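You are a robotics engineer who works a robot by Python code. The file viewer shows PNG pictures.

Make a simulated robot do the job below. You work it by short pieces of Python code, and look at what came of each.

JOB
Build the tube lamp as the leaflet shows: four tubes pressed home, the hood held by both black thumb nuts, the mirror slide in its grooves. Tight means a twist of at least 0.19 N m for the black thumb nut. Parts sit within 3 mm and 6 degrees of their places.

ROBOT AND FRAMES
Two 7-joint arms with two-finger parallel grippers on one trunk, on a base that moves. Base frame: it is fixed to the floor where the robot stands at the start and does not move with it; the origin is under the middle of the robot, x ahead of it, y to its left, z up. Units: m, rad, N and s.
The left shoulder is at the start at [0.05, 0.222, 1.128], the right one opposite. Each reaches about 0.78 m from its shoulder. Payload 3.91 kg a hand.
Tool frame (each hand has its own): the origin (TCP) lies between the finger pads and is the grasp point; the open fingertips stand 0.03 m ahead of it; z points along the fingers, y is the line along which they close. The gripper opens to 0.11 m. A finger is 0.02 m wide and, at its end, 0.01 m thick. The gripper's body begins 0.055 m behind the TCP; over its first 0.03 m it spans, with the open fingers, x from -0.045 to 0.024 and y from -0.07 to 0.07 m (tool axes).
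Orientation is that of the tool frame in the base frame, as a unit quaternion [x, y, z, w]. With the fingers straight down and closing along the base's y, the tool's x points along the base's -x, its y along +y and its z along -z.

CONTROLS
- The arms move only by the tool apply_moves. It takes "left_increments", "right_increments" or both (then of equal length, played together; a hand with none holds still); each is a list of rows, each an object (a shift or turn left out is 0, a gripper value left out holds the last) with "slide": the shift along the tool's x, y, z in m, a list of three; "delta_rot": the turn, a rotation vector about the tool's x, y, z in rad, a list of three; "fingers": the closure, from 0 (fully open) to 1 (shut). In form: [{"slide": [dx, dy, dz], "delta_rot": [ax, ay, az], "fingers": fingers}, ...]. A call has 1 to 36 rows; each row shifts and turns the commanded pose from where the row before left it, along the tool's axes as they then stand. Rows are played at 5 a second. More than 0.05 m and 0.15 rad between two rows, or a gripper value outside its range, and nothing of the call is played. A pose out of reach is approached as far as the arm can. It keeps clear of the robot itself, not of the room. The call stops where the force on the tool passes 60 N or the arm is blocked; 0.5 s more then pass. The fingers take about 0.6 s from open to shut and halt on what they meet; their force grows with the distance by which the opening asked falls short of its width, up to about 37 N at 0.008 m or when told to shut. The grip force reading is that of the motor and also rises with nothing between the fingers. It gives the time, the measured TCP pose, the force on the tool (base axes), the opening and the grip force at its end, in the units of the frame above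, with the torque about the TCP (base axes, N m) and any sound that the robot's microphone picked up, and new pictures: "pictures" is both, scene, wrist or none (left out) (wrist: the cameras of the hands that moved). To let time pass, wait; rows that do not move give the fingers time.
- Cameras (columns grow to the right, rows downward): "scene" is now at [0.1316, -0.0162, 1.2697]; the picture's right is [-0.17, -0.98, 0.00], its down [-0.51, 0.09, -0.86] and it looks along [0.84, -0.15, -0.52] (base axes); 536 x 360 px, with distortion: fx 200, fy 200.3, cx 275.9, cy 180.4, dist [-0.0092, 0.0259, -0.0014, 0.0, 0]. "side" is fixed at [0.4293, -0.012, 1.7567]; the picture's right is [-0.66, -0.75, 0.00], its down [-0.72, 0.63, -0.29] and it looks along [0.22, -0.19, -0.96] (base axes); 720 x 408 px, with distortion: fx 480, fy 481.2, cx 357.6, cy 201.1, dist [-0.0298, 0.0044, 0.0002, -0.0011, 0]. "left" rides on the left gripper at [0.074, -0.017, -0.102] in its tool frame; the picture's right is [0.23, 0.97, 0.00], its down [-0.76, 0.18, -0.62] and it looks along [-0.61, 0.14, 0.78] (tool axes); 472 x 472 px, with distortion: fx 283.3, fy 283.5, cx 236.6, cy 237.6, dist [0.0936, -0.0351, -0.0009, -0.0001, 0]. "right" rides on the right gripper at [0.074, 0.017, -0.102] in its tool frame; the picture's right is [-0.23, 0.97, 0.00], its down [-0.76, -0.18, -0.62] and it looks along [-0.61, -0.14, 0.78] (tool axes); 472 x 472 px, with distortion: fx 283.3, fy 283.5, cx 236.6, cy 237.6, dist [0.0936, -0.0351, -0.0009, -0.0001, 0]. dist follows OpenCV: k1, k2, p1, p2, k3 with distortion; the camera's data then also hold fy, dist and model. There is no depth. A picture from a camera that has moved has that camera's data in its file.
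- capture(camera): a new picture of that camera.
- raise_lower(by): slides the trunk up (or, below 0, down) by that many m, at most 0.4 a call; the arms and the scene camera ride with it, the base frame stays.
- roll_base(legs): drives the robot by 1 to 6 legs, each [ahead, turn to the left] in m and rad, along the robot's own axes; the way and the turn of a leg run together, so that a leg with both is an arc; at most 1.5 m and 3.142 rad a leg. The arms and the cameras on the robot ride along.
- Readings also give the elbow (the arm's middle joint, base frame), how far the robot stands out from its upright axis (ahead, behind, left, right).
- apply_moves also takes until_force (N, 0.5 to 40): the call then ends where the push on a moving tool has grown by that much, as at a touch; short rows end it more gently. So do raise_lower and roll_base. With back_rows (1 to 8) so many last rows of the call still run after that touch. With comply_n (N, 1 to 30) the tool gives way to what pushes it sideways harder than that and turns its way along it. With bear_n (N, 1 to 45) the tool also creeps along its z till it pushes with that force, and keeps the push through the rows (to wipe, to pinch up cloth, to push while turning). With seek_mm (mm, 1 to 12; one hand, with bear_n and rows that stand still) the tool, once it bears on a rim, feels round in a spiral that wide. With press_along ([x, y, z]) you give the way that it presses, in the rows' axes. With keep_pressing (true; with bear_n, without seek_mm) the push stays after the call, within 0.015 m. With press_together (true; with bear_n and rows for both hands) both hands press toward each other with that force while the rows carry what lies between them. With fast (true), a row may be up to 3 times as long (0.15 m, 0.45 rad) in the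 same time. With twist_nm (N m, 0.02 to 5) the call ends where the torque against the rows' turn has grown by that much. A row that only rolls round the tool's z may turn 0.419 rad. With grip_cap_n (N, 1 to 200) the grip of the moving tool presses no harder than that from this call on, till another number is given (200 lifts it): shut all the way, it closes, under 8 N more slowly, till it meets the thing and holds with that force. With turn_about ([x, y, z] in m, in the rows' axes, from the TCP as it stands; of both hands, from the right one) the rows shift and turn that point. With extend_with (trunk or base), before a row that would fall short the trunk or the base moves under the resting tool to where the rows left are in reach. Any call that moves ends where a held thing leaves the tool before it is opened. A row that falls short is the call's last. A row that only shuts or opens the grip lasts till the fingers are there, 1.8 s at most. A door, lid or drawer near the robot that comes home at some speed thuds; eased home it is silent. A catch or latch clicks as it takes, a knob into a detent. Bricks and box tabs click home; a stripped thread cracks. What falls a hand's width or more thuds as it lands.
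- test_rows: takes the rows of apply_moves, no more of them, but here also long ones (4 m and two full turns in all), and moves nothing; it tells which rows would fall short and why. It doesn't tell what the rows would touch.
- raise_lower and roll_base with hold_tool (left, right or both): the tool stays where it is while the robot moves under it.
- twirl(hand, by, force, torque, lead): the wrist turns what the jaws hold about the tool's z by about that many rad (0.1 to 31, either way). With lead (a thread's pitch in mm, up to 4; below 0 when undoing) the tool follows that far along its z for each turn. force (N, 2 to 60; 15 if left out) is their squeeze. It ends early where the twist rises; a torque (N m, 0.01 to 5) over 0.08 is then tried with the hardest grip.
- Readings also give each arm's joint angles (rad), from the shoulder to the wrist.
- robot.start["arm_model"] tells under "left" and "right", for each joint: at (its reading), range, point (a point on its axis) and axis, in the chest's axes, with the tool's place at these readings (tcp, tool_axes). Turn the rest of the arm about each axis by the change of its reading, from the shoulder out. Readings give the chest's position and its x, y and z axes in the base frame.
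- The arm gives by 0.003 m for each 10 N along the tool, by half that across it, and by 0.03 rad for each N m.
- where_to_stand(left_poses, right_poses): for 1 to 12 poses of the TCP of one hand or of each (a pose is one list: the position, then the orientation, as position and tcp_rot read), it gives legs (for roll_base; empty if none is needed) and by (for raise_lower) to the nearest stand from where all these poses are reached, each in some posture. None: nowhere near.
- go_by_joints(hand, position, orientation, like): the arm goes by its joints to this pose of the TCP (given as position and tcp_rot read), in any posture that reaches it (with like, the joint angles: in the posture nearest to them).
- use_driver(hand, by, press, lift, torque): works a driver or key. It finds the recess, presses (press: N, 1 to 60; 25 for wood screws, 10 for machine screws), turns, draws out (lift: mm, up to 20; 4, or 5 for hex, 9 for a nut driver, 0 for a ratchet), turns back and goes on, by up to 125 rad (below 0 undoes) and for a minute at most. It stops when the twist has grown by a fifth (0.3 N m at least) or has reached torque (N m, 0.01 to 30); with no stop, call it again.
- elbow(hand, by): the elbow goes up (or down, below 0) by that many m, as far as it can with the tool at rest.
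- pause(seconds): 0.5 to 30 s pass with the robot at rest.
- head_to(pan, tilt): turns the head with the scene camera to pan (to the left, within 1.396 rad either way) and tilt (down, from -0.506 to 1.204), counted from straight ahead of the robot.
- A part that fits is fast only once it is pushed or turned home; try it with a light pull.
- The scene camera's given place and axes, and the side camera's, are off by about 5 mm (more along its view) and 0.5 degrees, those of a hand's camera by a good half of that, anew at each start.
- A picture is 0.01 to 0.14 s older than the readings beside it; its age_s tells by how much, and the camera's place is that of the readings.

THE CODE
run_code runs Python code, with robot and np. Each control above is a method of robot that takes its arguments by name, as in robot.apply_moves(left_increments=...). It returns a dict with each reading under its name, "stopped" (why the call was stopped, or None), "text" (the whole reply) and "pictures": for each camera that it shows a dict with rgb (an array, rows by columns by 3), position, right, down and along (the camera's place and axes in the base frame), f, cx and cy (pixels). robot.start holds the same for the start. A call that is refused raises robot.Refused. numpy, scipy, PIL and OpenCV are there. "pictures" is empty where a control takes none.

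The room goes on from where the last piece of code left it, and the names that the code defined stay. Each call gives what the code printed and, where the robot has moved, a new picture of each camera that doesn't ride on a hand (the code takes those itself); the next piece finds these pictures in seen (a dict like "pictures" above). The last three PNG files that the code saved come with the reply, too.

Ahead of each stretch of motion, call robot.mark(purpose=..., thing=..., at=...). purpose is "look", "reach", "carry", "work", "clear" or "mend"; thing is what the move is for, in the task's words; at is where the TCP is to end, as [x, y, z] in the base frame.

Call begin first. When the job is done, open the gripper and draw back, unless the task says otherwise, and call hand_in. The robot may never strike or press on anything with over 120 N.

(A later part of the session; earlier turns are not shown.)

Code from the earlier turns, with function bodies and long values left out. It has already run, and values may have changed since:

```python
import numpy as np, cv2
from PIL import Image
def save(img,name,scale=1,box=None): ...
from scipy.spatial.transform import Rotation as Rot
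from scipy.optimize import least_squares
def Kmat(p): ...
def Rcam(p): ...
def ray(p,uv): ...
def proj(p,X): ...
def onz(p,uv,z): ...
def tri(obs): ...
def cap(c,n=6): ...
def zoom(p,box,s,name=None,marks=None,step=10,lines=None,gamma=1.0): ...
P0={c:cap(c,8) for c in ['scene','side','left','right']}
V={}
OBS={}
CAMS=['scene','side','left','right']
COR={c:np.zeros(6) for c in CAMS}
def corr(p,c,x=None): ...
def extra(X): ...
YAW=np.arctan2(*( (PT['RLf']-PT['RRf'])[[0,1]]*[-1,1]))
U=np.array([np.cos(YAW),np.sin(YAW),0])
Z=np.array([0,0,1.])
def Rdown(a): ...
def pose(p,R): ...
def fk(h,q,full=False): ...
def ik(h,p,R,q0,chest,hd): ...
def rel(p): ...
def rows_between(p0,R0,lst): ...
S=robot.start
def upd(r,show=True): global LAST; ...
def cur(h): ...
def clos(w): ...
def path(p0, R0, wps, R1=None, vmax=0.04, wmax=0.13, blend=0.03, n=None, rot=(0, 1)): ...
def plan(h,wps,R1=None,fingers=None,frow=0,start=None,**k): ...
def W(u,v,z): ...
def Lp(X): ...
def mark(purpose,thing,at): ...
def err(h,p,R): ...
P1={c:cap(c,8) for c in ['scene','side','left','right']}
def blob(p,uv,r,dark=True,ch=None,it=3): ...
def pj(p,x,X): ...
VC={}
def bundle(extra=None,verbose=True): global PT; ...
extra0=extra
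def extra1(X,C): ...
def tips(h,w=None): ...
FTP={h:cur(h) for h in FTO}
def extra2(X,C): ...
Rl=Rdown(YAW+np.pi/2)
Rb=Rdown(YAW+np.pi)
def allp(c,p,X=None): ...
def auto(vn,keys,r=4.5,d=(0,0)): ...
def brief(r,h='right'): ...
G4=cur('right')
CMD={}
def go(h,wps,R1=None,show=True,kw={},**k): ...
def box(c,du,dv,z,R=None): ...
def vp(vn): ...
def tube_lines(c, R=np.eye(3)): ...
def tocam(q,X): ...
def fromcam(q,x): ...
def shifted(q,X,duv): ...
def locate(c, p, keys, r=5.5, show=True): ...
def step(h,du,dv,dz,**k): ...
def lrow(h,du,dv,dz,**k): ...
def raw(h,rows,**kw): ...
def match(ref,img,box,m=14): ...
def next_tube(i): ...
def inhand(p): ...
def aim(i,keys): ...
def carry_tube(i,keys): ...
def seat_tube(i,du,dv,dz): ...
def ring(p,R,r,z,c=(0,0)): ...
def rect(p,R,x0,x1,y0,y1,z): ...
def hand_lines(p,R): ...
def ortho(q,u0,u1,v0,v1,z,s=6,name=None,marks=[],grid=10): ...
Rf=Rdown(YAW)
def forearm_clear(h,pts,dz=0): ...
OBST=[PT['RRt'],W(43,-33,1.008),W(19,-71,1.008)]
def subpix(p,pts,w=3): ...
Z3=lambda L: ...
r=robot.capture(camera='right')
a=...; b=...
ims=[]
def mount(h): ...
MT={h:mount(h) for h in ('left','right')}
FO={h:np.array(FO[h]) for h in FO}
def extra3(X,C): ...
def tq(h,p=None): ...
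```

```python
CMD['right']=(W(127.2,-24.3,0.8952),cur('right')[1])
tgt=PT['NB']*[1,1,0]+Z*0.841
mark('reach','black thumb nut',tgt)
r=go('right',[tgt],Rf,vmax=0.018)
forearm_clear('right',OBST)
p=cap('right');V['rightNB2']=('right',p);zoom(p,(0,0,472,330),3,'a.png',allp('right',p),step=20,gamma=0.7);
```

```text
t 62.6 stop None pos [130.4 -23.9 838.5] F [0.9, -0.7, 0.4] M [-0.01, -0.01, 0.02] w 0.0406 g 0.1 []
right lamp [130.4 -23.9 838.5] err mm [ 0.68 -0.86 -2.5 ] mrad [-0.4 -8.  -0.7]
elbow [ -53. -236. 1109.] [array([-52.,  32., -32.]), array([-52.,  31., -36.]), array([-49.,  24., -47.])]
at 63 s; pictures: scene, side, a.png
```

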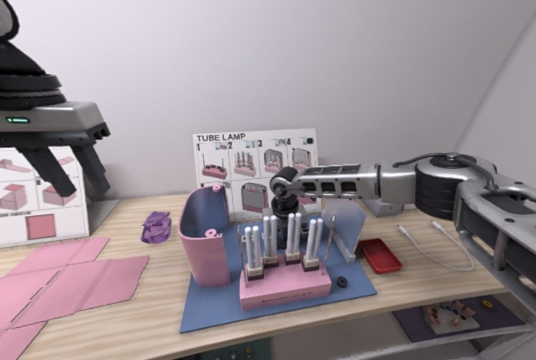

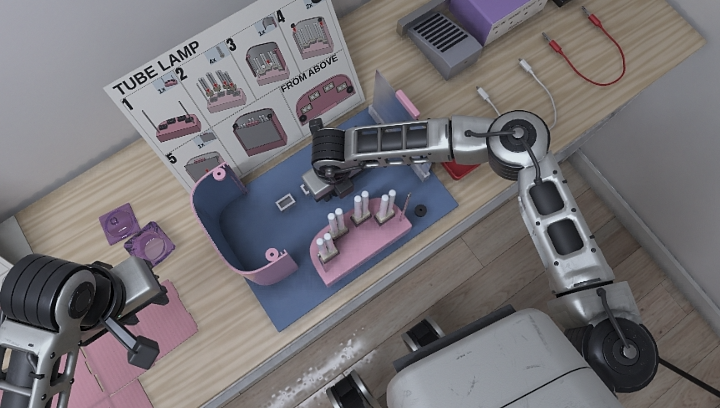

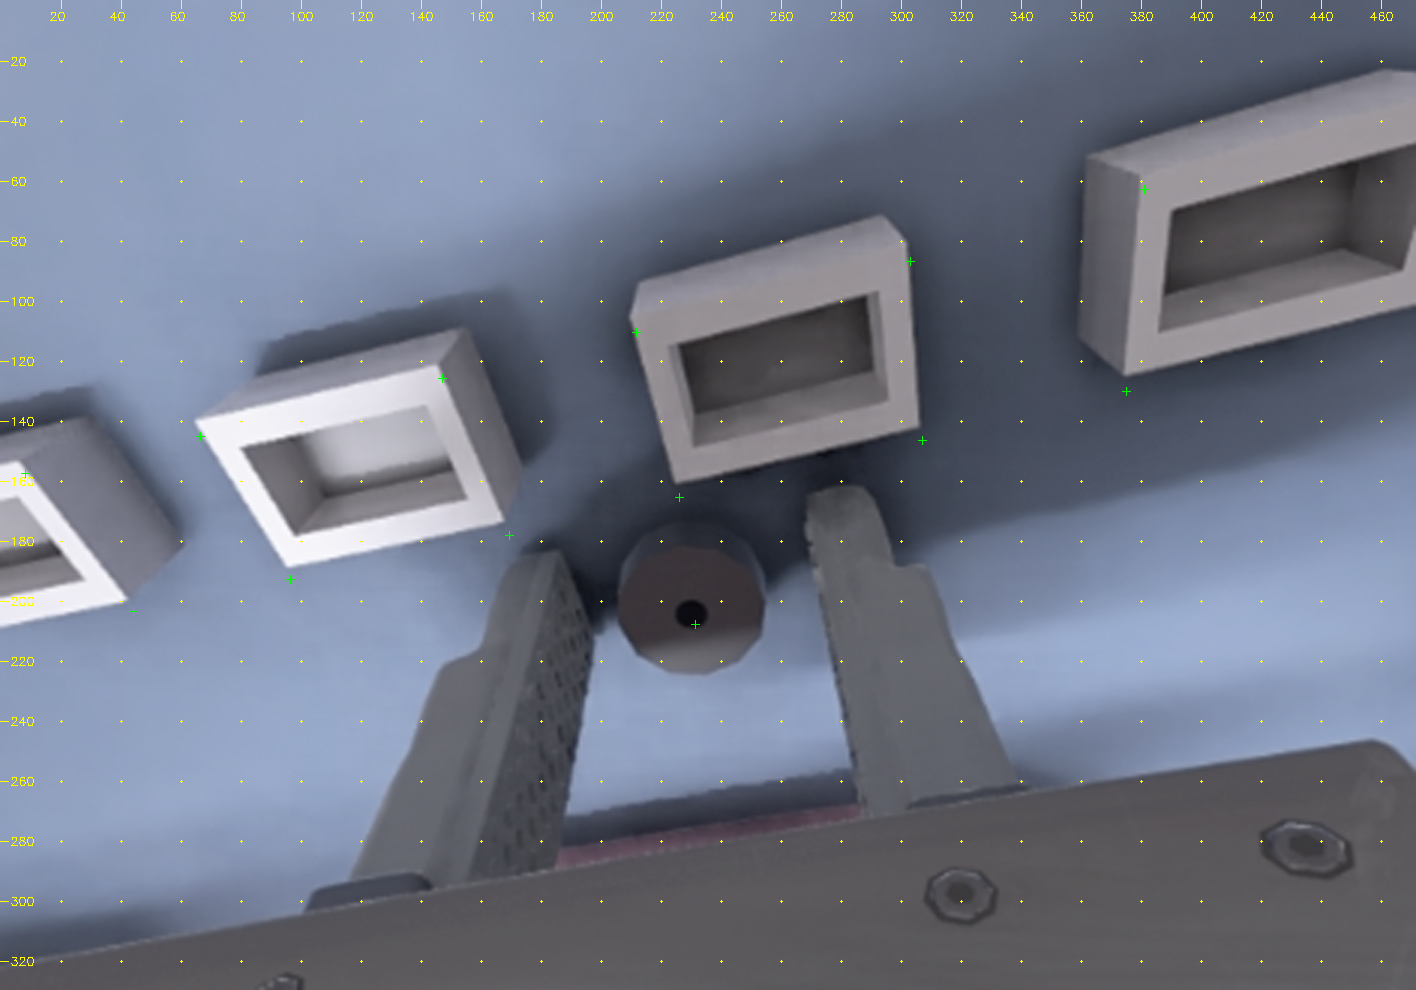

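```python
o=dict(zip(['H2','H3','H4','H5','H6','H7','H8','H9','H10','H11','H12','H13'],Z3([(20,461),(128,601),(287,567),(194,421),(437,366),(504,521),(674,483),(629,316),(908,242),(921,427),(1126,376),(1141,175)])))
o['NB']=blob(p,(230,204),9)
def pnp(c,p,o,sp=0.0012,sr=0.003,sig=0.4):
    ks=list(o);X=np.array([PT[k] for k in ks]);uv=np.array([o[k] for k in ks])
    s=least_squares(lambda e:np.r_[e[:3]/sp,e[3:]/sr,((pj(p,COR[c]+e,X)-uv)/sig).ravel()],np.zeros(6),x_scale=0.001,loss='soft_l1',f_scale=2)
    print('view corr',np.round(s.x*1000,1),'rms',np.round(np.std(s.fun[6:])*sig,2));return corr(p,c,COR[c]+s.x)
def tool_of(h,q):
    m=tq(h);R=Rcam(q)@Rcam(m).T;return q['position']-R@m['position'],R
q=pnp('right',p,o);tp,tR=tool_of('right',q)
print(Lp(tp),Rot.from_matrix(tR@Rf.T).as_rotvec()*1000,'nut in tool',tR.T@(PT['NB']-tp)*1000)
```

```text
view corr [ 0.7  1.5  0.4 -1.  -2.  -0.2] rms 0.49
[130.11260175 -23.4785405  840.05888865] [ 2.27043594 -4.95339024  0.71440175] nut in tool [-0.52204004 -0.33291857 18.22322277]
at 63 s; pictures: none, as the robot has not moved
```

```python
r=raw('right',[dict(fingers=1)],grip_cap_n=25)
assert 0.019<r['right_width']<0.027
NUT0=cap('right')
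CMD['right']=(tp,Rot.from_rotvec([0.002,-0.004,0]).as_matrix()@Rf)
CMD['left']=(W(60,320,1.12),Rb)
tR_=W(20,-190,1.06);tL=W(139.8,217,1.035)
rr=plan('right',[tp*[1,1,0]+Z*1.065,tR_],Rf,start=CMD['right'],n=12,blend=0.09)
lr=plan('left',[tL+Z*0.06,tL],Rb,start=CMD['left'],n=12,blend=0.05,fingers=clos(0.028))
print(robot.test_rows(left_increments=lr,right_increments=rr)['text'])
mark('carry','black thumb nut',tR_)
r=upd(robot.apply_moves(left_increments=lr,right_increments=rr),False);brief(r);brief(r,'left')
CMD['right']=(tR_,Rf);CMD['left']=(tL,Rb);err('right',*CMD['right']);err('left',*CMD['left'])
P2={c:cap(c,8) for c in CAMS}
for c in CAMS: V[c+'H']=(c,P2[c])
zoom(P2['right'],(0,0,472,330),3,'a.png',allp('right',P2['right'],[PT[k] for k in ['RRt','RLt','RRf','NA','FR','MR','SLn']]),step=20);
zoom(P2['left'],(0,0,472,330),3,'b.png',allp('left',P2['left']),step=20);
zoom(P2['side'],(290,160,440,300),8,'c.png',allp('side',P2['side'],[PT[k] for k in ['RRt','RLt','FL','FR']]));
```

```text
t 64.0 stop None pos [130.5 -23.7 838.6] F [-0.8, 0.6, 0.7] M [-0.02, 0.01, -0.02] w 0.0226 g 21.9 []
every row is in reach
t 67.0 stop None pos [  22.5 -190.5 1058.7] F [0.0, -0.2, 0.1] M [0.0, -0.01, 0.01] w 0.0226 g 22.4 []
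t 67.0 stop None pos [ 141.1  218.3 1034.9] F [0.2, -0.4, -0.2] M [0.01, -0.03, -0.01] w 0.0282 g 0.0 []
right lamp [  22.5 -190.5 1058.7] err mm [ 2.39 -0.8  -1.3 ] mrad [ 1.7 -6.1 -0.7]
left lamp [ 141.1  218.3 1034.9] err mm [ 1.48  1.14 -0.1 ] mrad [-1.9  2.1 -0.7]
at 67 s; pictures: scene, side, a.png, b.png, c.png
```

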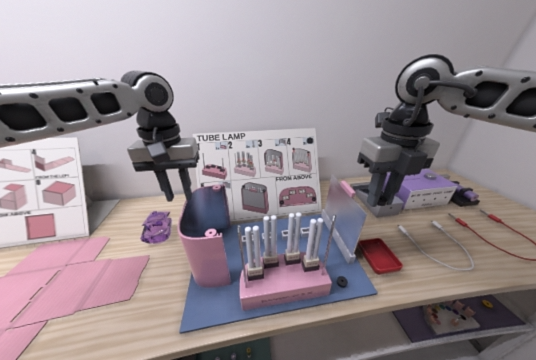

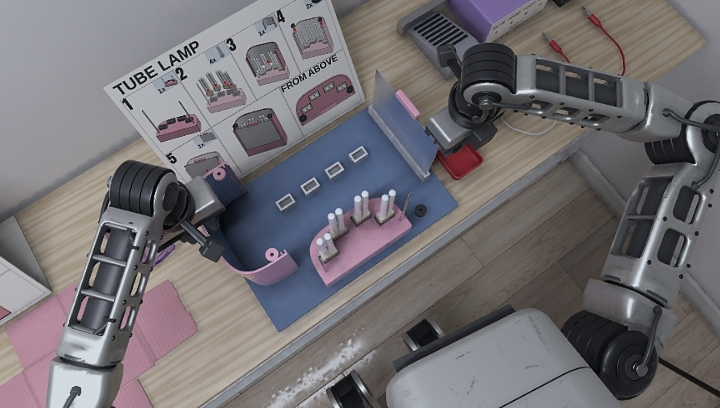

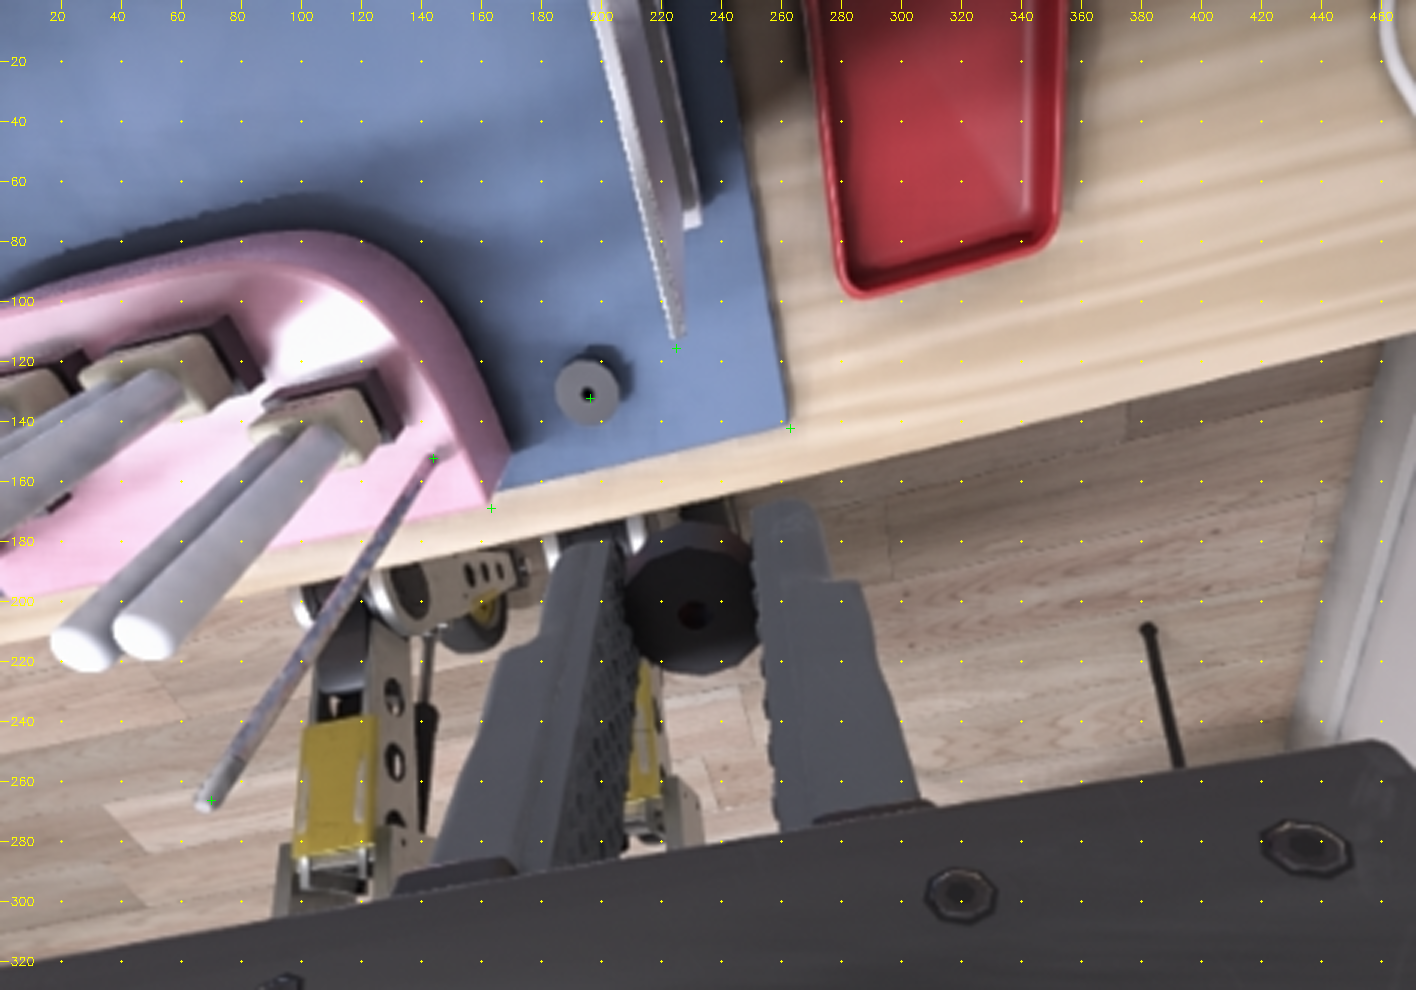

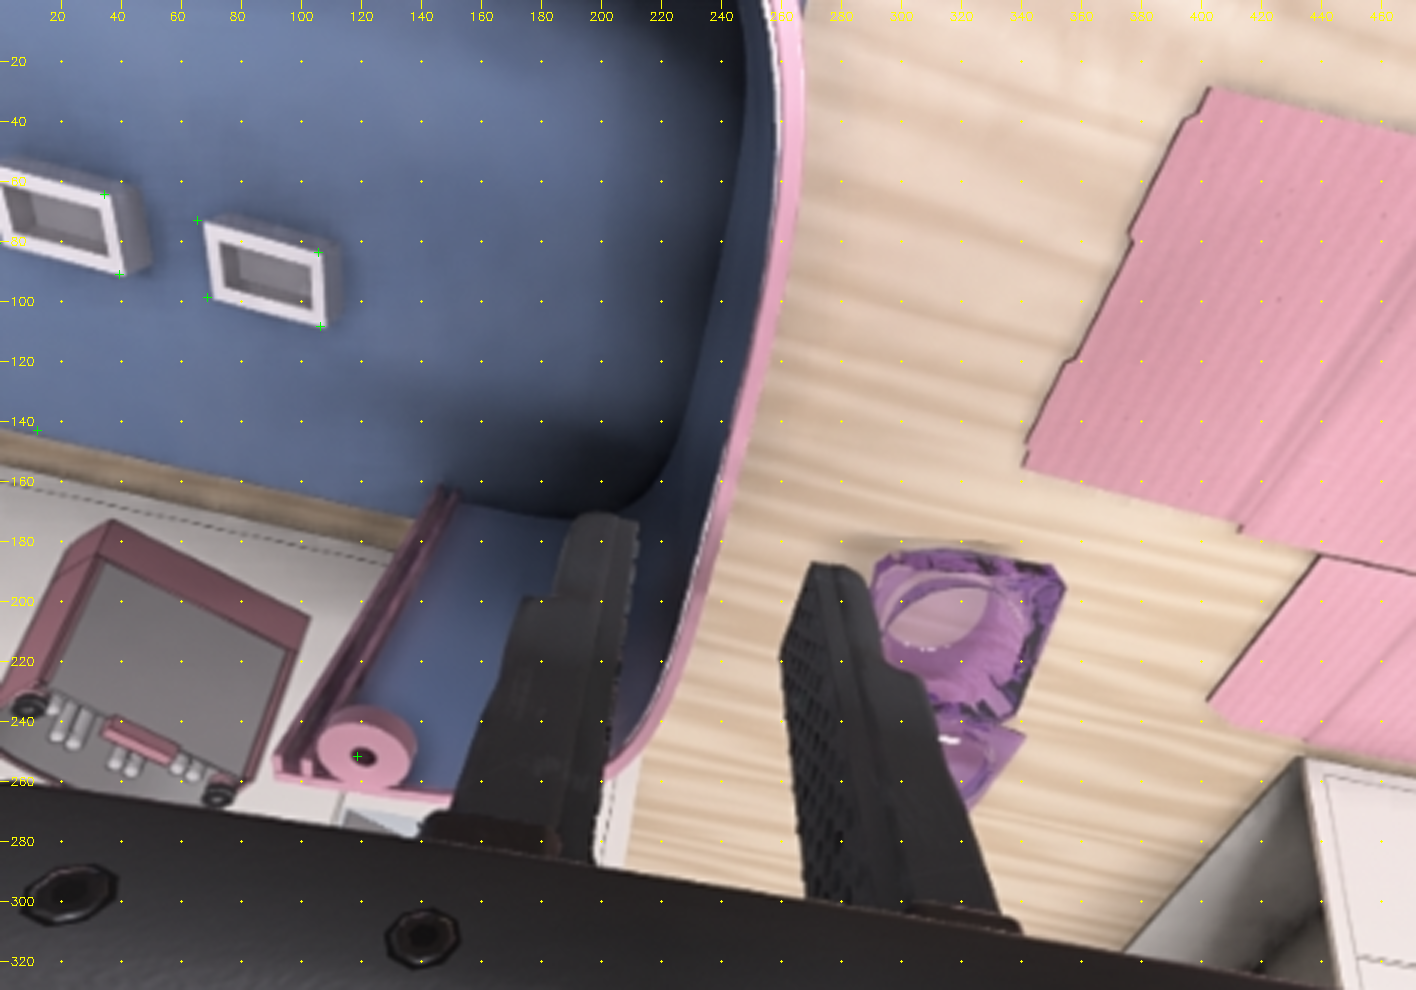

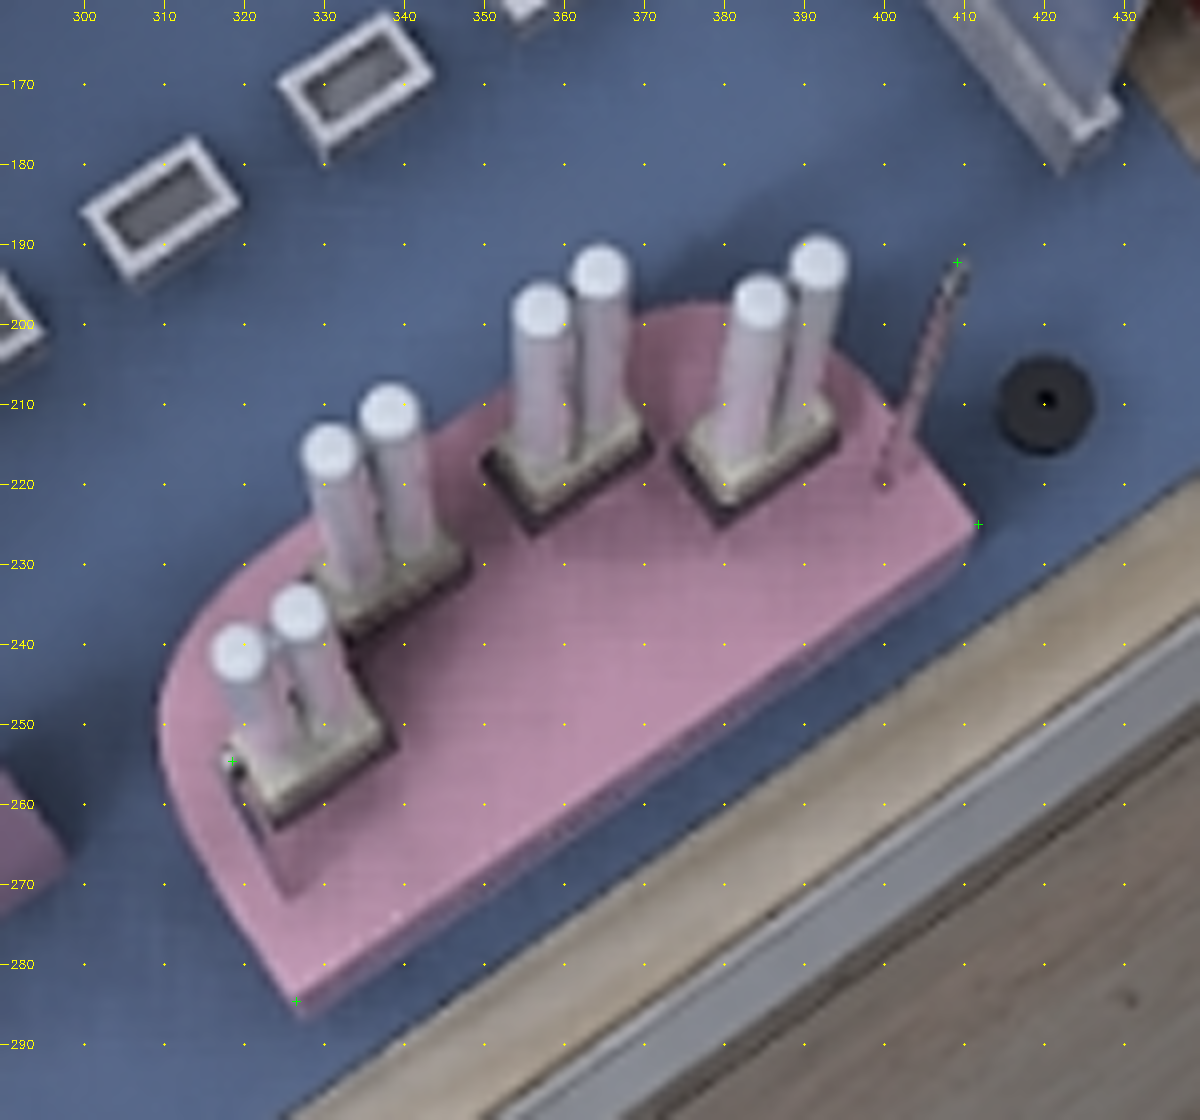

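```python
OBS['leftH']=dict(zip(['H0','H1','H2','H3','H4','H5'],Z3([(324,252),(327,327),(212,299),(203,221),(111,194),(126,276)])));OBS['leftH']['Lf']=blob(P2['left'],(121,252),8)
OBS['rightH']=dict(NA=blob(P2['right'],(195.5,131),5),RRt=(67.6,268),FR=(162.6,167.3),MR=(262.3,140.8),SLn=(225,112.5))
FO['left']=np.vstack([FO['left'],[(.0282,1,-1,212.8,173.7),(.0282,1,1,270,187),(.0282,-1,1,259,217.3)]])
s=bundle(extra3,['S1','S2','S3','S4','NA','RRt','RLt','FL','FR','Ln','Lf','SLn','SLf']);print(FT,np.round(FR_*.5,1))
qd=corr(P2['side'],'side',COR['side']+VC['side0'])
for uv in [(319.4,241),(326.9,235.9),(330.6,215.9),(338.2,210.7),(357.2,198.2),(364.5,193.4),(384.6,197),(391.8,192.2)]: print(np.round(Lp(onz(qd,uv,1.0025)),1),end=' ')
q=vp('leftH');tp,tR=tool_of('left',q);print('\n',Lp(tp),Rot.from_matrix(tR@Rb.T).as_rotvec()*1000)
ortho(q,70,245,115,235,PT['Ln'][2],7,'a.png');
zoom(P2['right'],(40,235,110,295),12,'b.png',[OBS['rightH']['RRt']]);
zoom(P2['scene'],(360,175,400,220),16,'c.png',gamma=0.5);
```

```text
cost 64.6058866545838 349
scene [ 1.2 -0.8 -8.4 -3.3  2.9 -1.7] [1.5 1.6 1.2 2.6 2.7 1.9]
side [-0.3  3.1  1.4 -9.2  0.  -1. ] [1.9 2.1 1.6 2.5 2.3 2. ]
left [-0.2 -1.2  1.3  2.3 -0.  -4.1] [0.3 0.6 0.8 1.7 1.5 1.3]
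right [ 2.4  0.7  1.4 -4.   2.9  3.3] [0.2 0.6 0.8 1.4 1.3 1.2]
side0 [-0.   0.1  0.  -0.3  0.  -0. ]
scene0 [ 0.1 -0.2 -0.   0.   0.3 -0. ]
left0 [-0.1  0.  -0.1  0.3  0.3 -0. ]
right0 [-0.3  0.3  0.4 -0.4 -0.9  0.3]
left1 [-0.1  0.4 -0.5 -0.3  0.  -0.7]
right1 [-0.3 -0.   0.  -0.1  0.2 -0.1]
scene1 [-0.1  0.1 -0.1 -0.2 -0.2 -0.1]
right2 [-0.3 -0.3 -0.1  0.5  0.1 -0.3]
right5 [ 0.4 -0.3 -0.3  0.3  0.2  0.3]
right3 [ 0.6 -0.6 -0.4  1.2  0.   1.3]
rightS1 [-0.8 -0.5 -0.   0.1 -0.5 -0.2]
rightNB [ 0.4 -0.2 -0.1 -0.   0.2 -0.1]
leftH [-0.7  0.  -0.3  0.1 -0.9 -0.2]
rightH [ 0.2  0.2  0.8 -1.2  0.5  0.5]
S1 [ 20.6  64.4 872.4] [0.4 0.3 1. ] []
S2 [ 44.4  26.7 872.4] [0.4 0.3 1. ] []
S3 [ 44.5 -25.2 872.4] [0.4 0.3 1. ] []
S4 [ 20.6 -63.2 872.4] [0.3 0.3 1. ] []
FL [-24.   99.6 857.5] [0.6 0.5 1.2] [('side0', -0.9, -0.0)]
FR [-24.  -97.9 857.4] [0.5 0.4 1.1] []
RLt [  -2.2   86.7 1033.7] [0.4 0.4 1. ] [('left0', -1.2, 1.0)]
RRt [  -2.2  -85.1 1034. ] [0.4 0.4 1. ] [('rightH', -0.0, -1.2)]
NA [  -4.4 -139.3  821.7] [0.3 0.3 1. ] []
Ln [ 54.3 147.4 973.2] [0.5 0.4 1.1] []
Lf [225.8 147.6 973.2] [0.7 0.4 1.1] []
SLf [ 233.9 -191.3  977.3] [0.8 0.9 1.3] []
SLn [  47.2 -193.2  977.2] [0.5 0.5 1.3] []
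[0.00978981 0.00078077 0.0294137 ] [ 0.4  0.9 -0.2  0.4 -0.1 -1.9  0.2  0.  -0.  -0.1  0.1  0.2 -0.   0.1 -0.2 -0.1  0.2  0.4 -0.3  0.3  0.3 -0.5  0.5  0.2 -0.7  0.8  0.2 -0.4 -0.3  0.3  0.  -0.4  0.2
  0.3 -0.2  1.  -0.1]
[  20.9   72.4 1002.5] [  20.9   58.  1002.5] [  44.7   34.6 1002.5] [  44.8   19.7 1002.5] [  44.4  -17.7 1002.5] [  44.2  -32.2 1002.5] [  20.3  -55.5 1002.5] [  20.1  -70.  1002.5] 
 [ 142.06495441  217.05745345 1033.80505163] [-0.29200555  0.11215301 -2.56557978]
at 67 s; pictures: a.png, b.png, c.png
```

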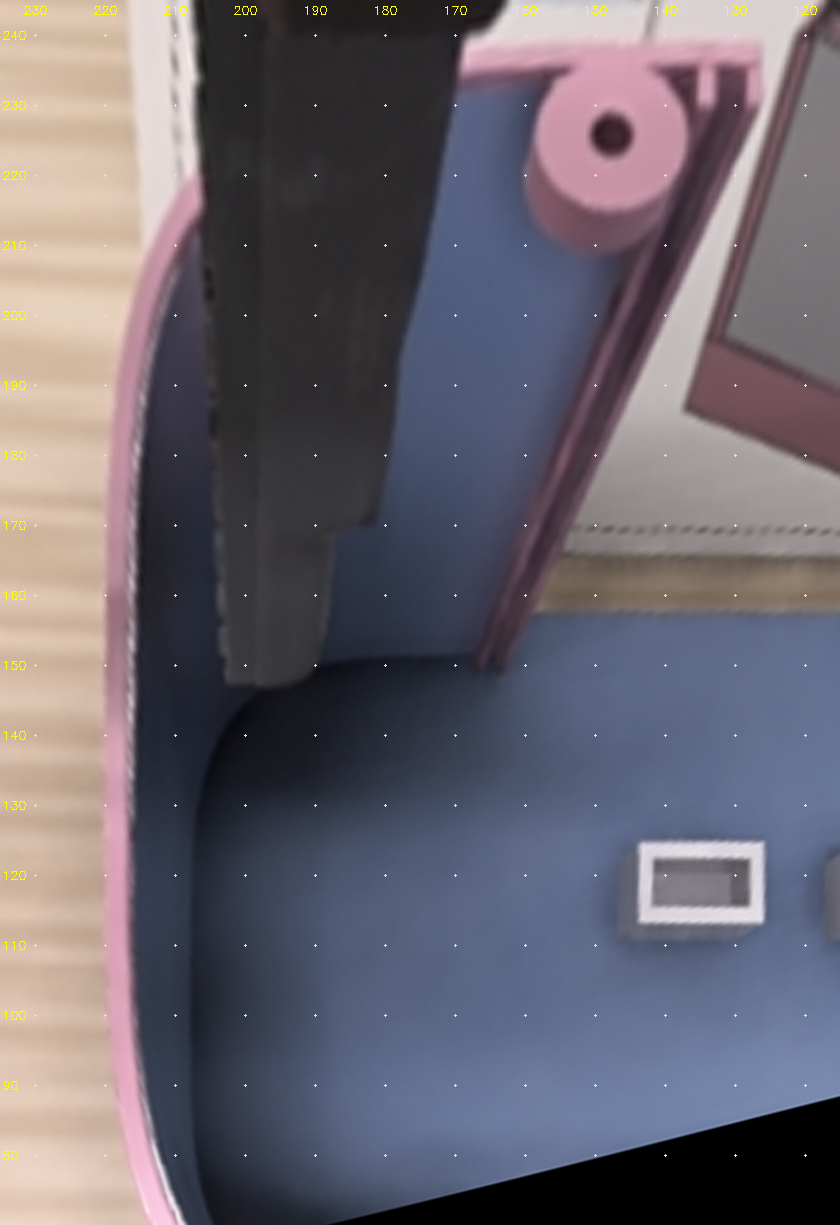

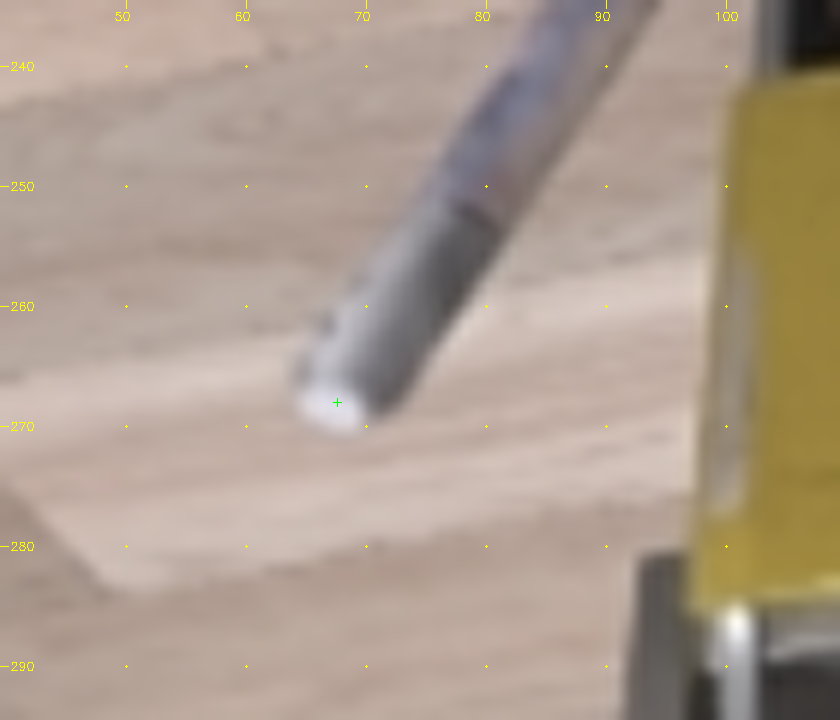

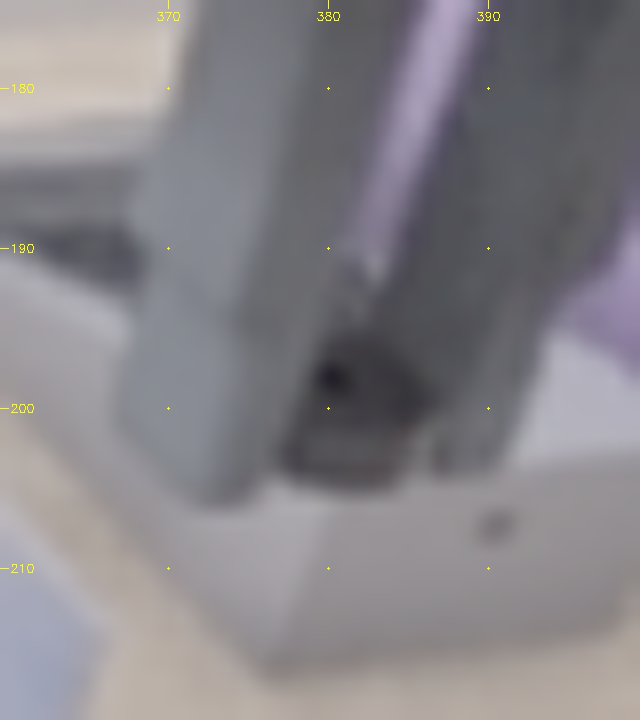

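```python
CMD['left']=(W(141.3,217.3,1.034),Rb)
tgt=W(140,218.2,0.969)
mark('reach','hood',tgt)
r=go('left',[tgt],Rb,vmax=0.022)
pa=cap('left')
r=raw('left',[dict(fingers=1)],grip_cap_n=36)
err('left',tgt,Rb)
p=cap('left');V['leftG']=('left',p);zoom(p,(0,0,472,330),3,'a.png',allp('left',p),step=20);
pd=cap('side');qd=corr(pd,'side',COR['side']+VC['side0'])
for k in ['Ln','Lf']: print(k,Lp(onz(qd,blob(pd,OBS['side0'][k],4),PT[k][2])),Lp(PT[k]))
zoom(pd,(180,150,310,300),6,'b.png');
```

```text
t 68.3 stop None pos [139.2 218.3 968.2] F [-0.2, -0.4, -0.6] M [-0.03, -0.01, -0.01] w 0.0282 g 0.0 []
left lamp [139.2 218.3 968.2] err mm [-0.75  0.17 -0.8 ] mrad [-1.9  2.1 -0.7]
t 68.8 stop None pos [139.4 218.8 967.9] F [0.9, 1.4, 1.0] M [0.02, 0.05, 0.08] w 0.0038 g 37.5 []
left lamp [139.4 218.8 967.9] err mm [-0.55  0.67 -1.1 ] mrad [-1.9  2.1  1.3]
Ln [ 54.24384984 146.50136145 973.24723721] [ 54.25214354 147.44585618 973.24723721]
Lf [225.51804291 146.49028817 973.16041375] [225.82921889 147.64097864 973.16041375]
at 69 s; pictures: scene, side, a.png, b.png
```

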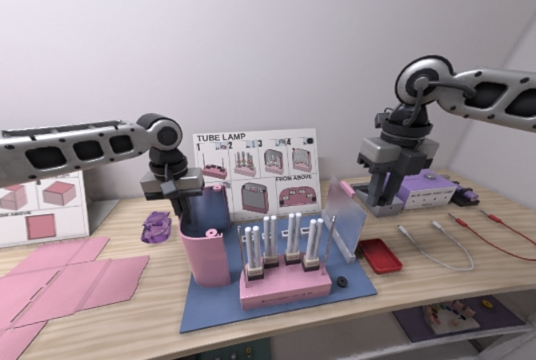

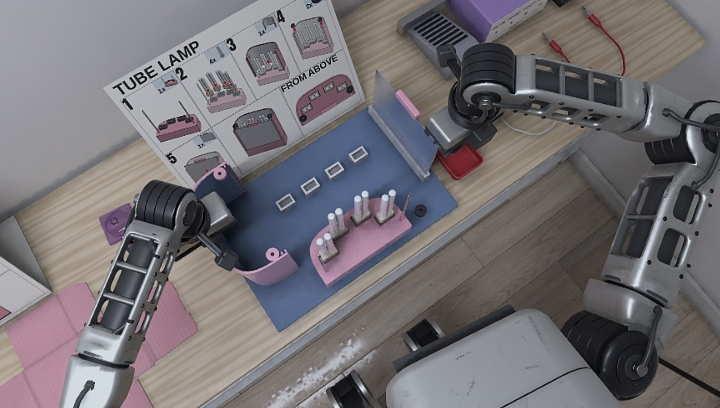

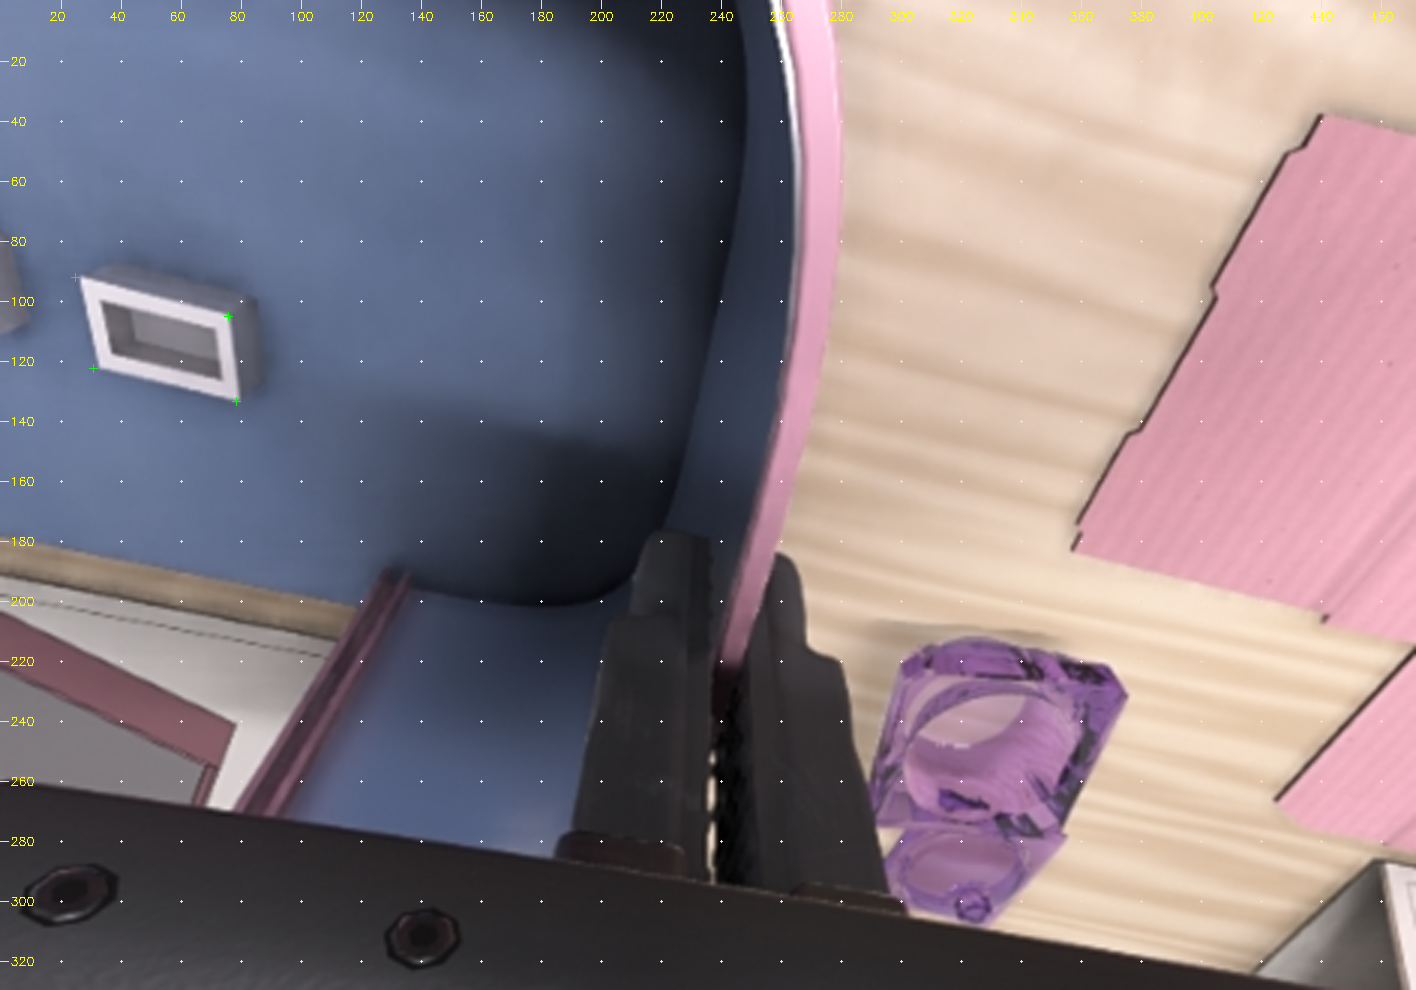

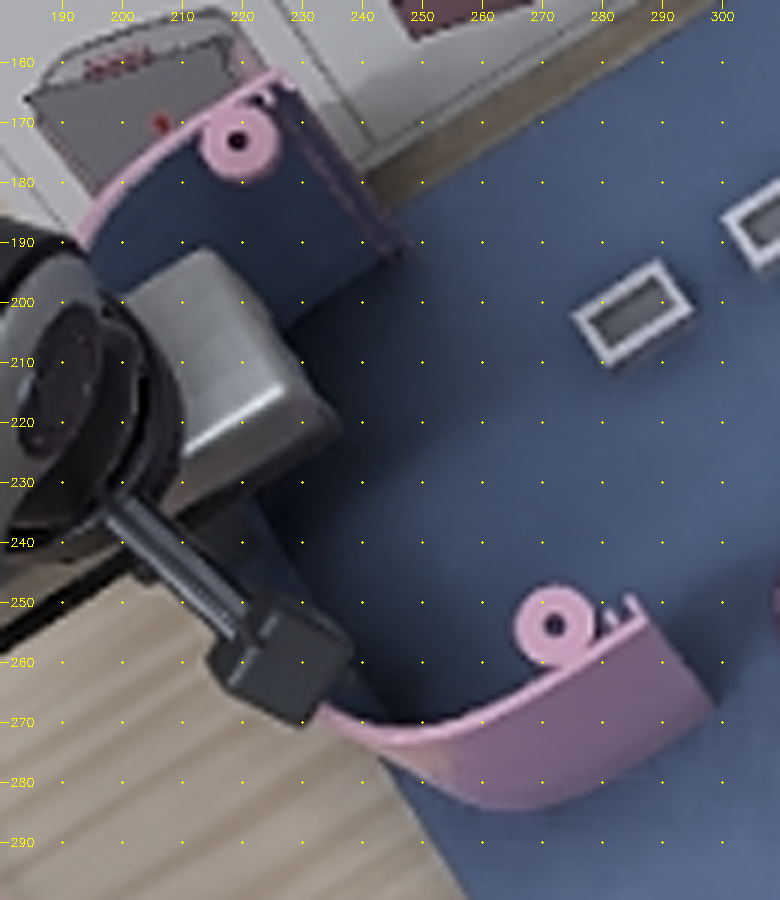

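```python
CMD['left']=(W(139.6,218.2,0.9683),Rb)
RC=(PT['RLt']+PT['RRt'])/2
tH=RC*[1,1,0]+U*0.0707
p0=CMD['left'][0]
wps=[p0*[1,1,0]+Z*1.215-U*0.015,tH+Z*1.215];k=dict(vmax=0.03,blend=0.06,rot=(0.2,0.95),wmax=0.13)
for a,b in path(p0,Rb,wps,Rl,**k):
    cs=[Lp(a+b@np.array(c)) for c in [(0.098,-0.092,0.161),(-0.098,-0.092,0.161)]]
    print(np.round(Lp(a)),round(np.degrees(np.arctan2(b[1,0],b[0,0])-YAW)),np.round(cs[0]),np.round(cs[1]))
print(robot.test_rows(left_increments=plan('left',wps,Rl,start=CMD['left'],**k))['text'])
```

```text
[139. 218. 977.] 180 [ 41. 126. 816.] [237. 126. 816.]
[ 137.  218. 1003.] 180 [ 39. 126. 842.] [235. 126. 842.]
[ 136.  218. 1031.] 180 [ 38. 126. 870.] [234. 126. 870.]
[ 134.  218. 1059.] 180 [ 36. 126. 898.] [232. 126. 898.]
[ 132.  218. 1086.] 172 [ 23. 140. 925.] [217. 114. 925.]
[ 131.  218. 1114.] 165 [ 12. 155. 953.] [202. 104. 953.]
[ 129.  218. 1142.] 158 [  3. 171. 981.] [185.  96. 981.]
[ 127.  217. 1169.] 150 [  -4.  186. 1008.] [ 166.   89. 1008.]
[ 123.  208. 1195.] 143 [ -11.  194. 1034.] [ 145.   75. 1034.]
[ 117.  186. 1211.] 135 [ -18.  190. 1050.] [ 122.   52. 1050.]
[ 110.  160. 1215.] 128 [ -23.  181. 1054.] [  97.   26. 1054.]
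[ 103.  133. 1215.] 120 [ -26.  171. 1054.] [  73.    2. 1054.]
[  96.  106. 1215.] 113 [ -27.  160. 1054.] [  49.  -20. 1054.]
[  89.   79. 1215.] 106 [ -26.  149. 1054.] [  26.  -40. 1054.]
[  82.   52. 1215.] 98 [ -23.  136. 1054.] [   5.  -58. 1054.]
[  75.   25. 1215.] 91 [ -18.  122. 1054.] [ -16.  -74. 1054.]
[  70.    7. 1215.] 90 [ -22.  105. 1054.] [ -22.  -91. 1054.]
[  68.    1. 1215.] 90 [ -24.   99. 1054.] [ -24.  -97. 1054.]
every row is in reach
at 69 s; pictures: scene, side
```

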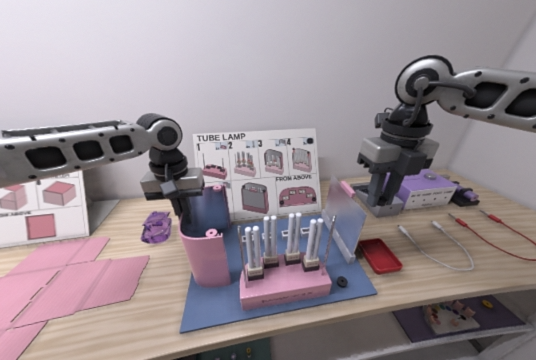

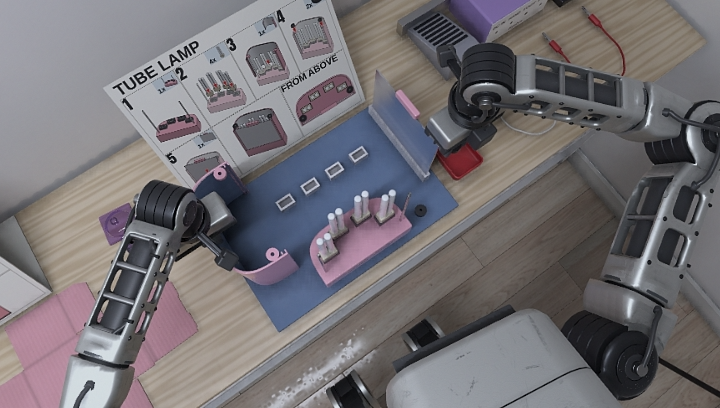

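```python
mark('carry','hood',wps[-1])
r=go('left',wps,Rl,**k);print(r['left_joint angles'],r['chest position'],r['right_position'])
def hood_lines(p,R):
    # tool frame: x along the back wall, -y toward the open front
    ol=[(98,-92),(98,-50),(95,-35),(89,-21),(80,-11),(67,-4),(50,0.5),(25,2),(0,2)];ol=ol+[(-a,b) for a,b in ol[::-1]]
    L=[np.array([p+R@[a/1000,b/1000,z] for a,b in ol]) for z in (-0.0048,0.161)]
    return L+[ring(p,R,0.0031,-0.0048,(s*0.0858,-0.0707)) for s in (1,-1)]
def fixed(c,n=8):
    p=cap(c,n);return corr(p,c,COR[c]+VC['side0' if c=='side' else 'scene1'])
qs,qd=fixed('scene'),fixed('side')
zoom(qs,(200,60,400,310),4,'a.png',lines=[proj(qs,L) for L in hood_lines(*cur('left'))]);
zoom(qd,(260,110,460,300),5,'b.png',lines=[proj(qd,L) for L in hood_lines(*cur('left'))]);
p=cap('left');zoom(p,(0,0,472,330),3,'c.png',allp('left',p),step=20);
```

```text
t 72.9 stop None pos [  67.1    2.7 1214.9] F [0.6, 0.3, -2.2] M [0.01, -0.09, 0.0] w 0.0038 g 37.0 []
left lamp [  67.1    2.7 1214.9] err mm [-1.18  2.06 -0.1 ] mrad [-1.6 -4.2  0.6]
[2.173, -0.269, -1.55, 0.592, 2.033, -1.957, -0.609] [0.1846, -0.0098, 1.1284] [0.5566, -0.3259, 1.0586]
at 73 s; pictures: scene, side, a.png, b.png, c.png
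```

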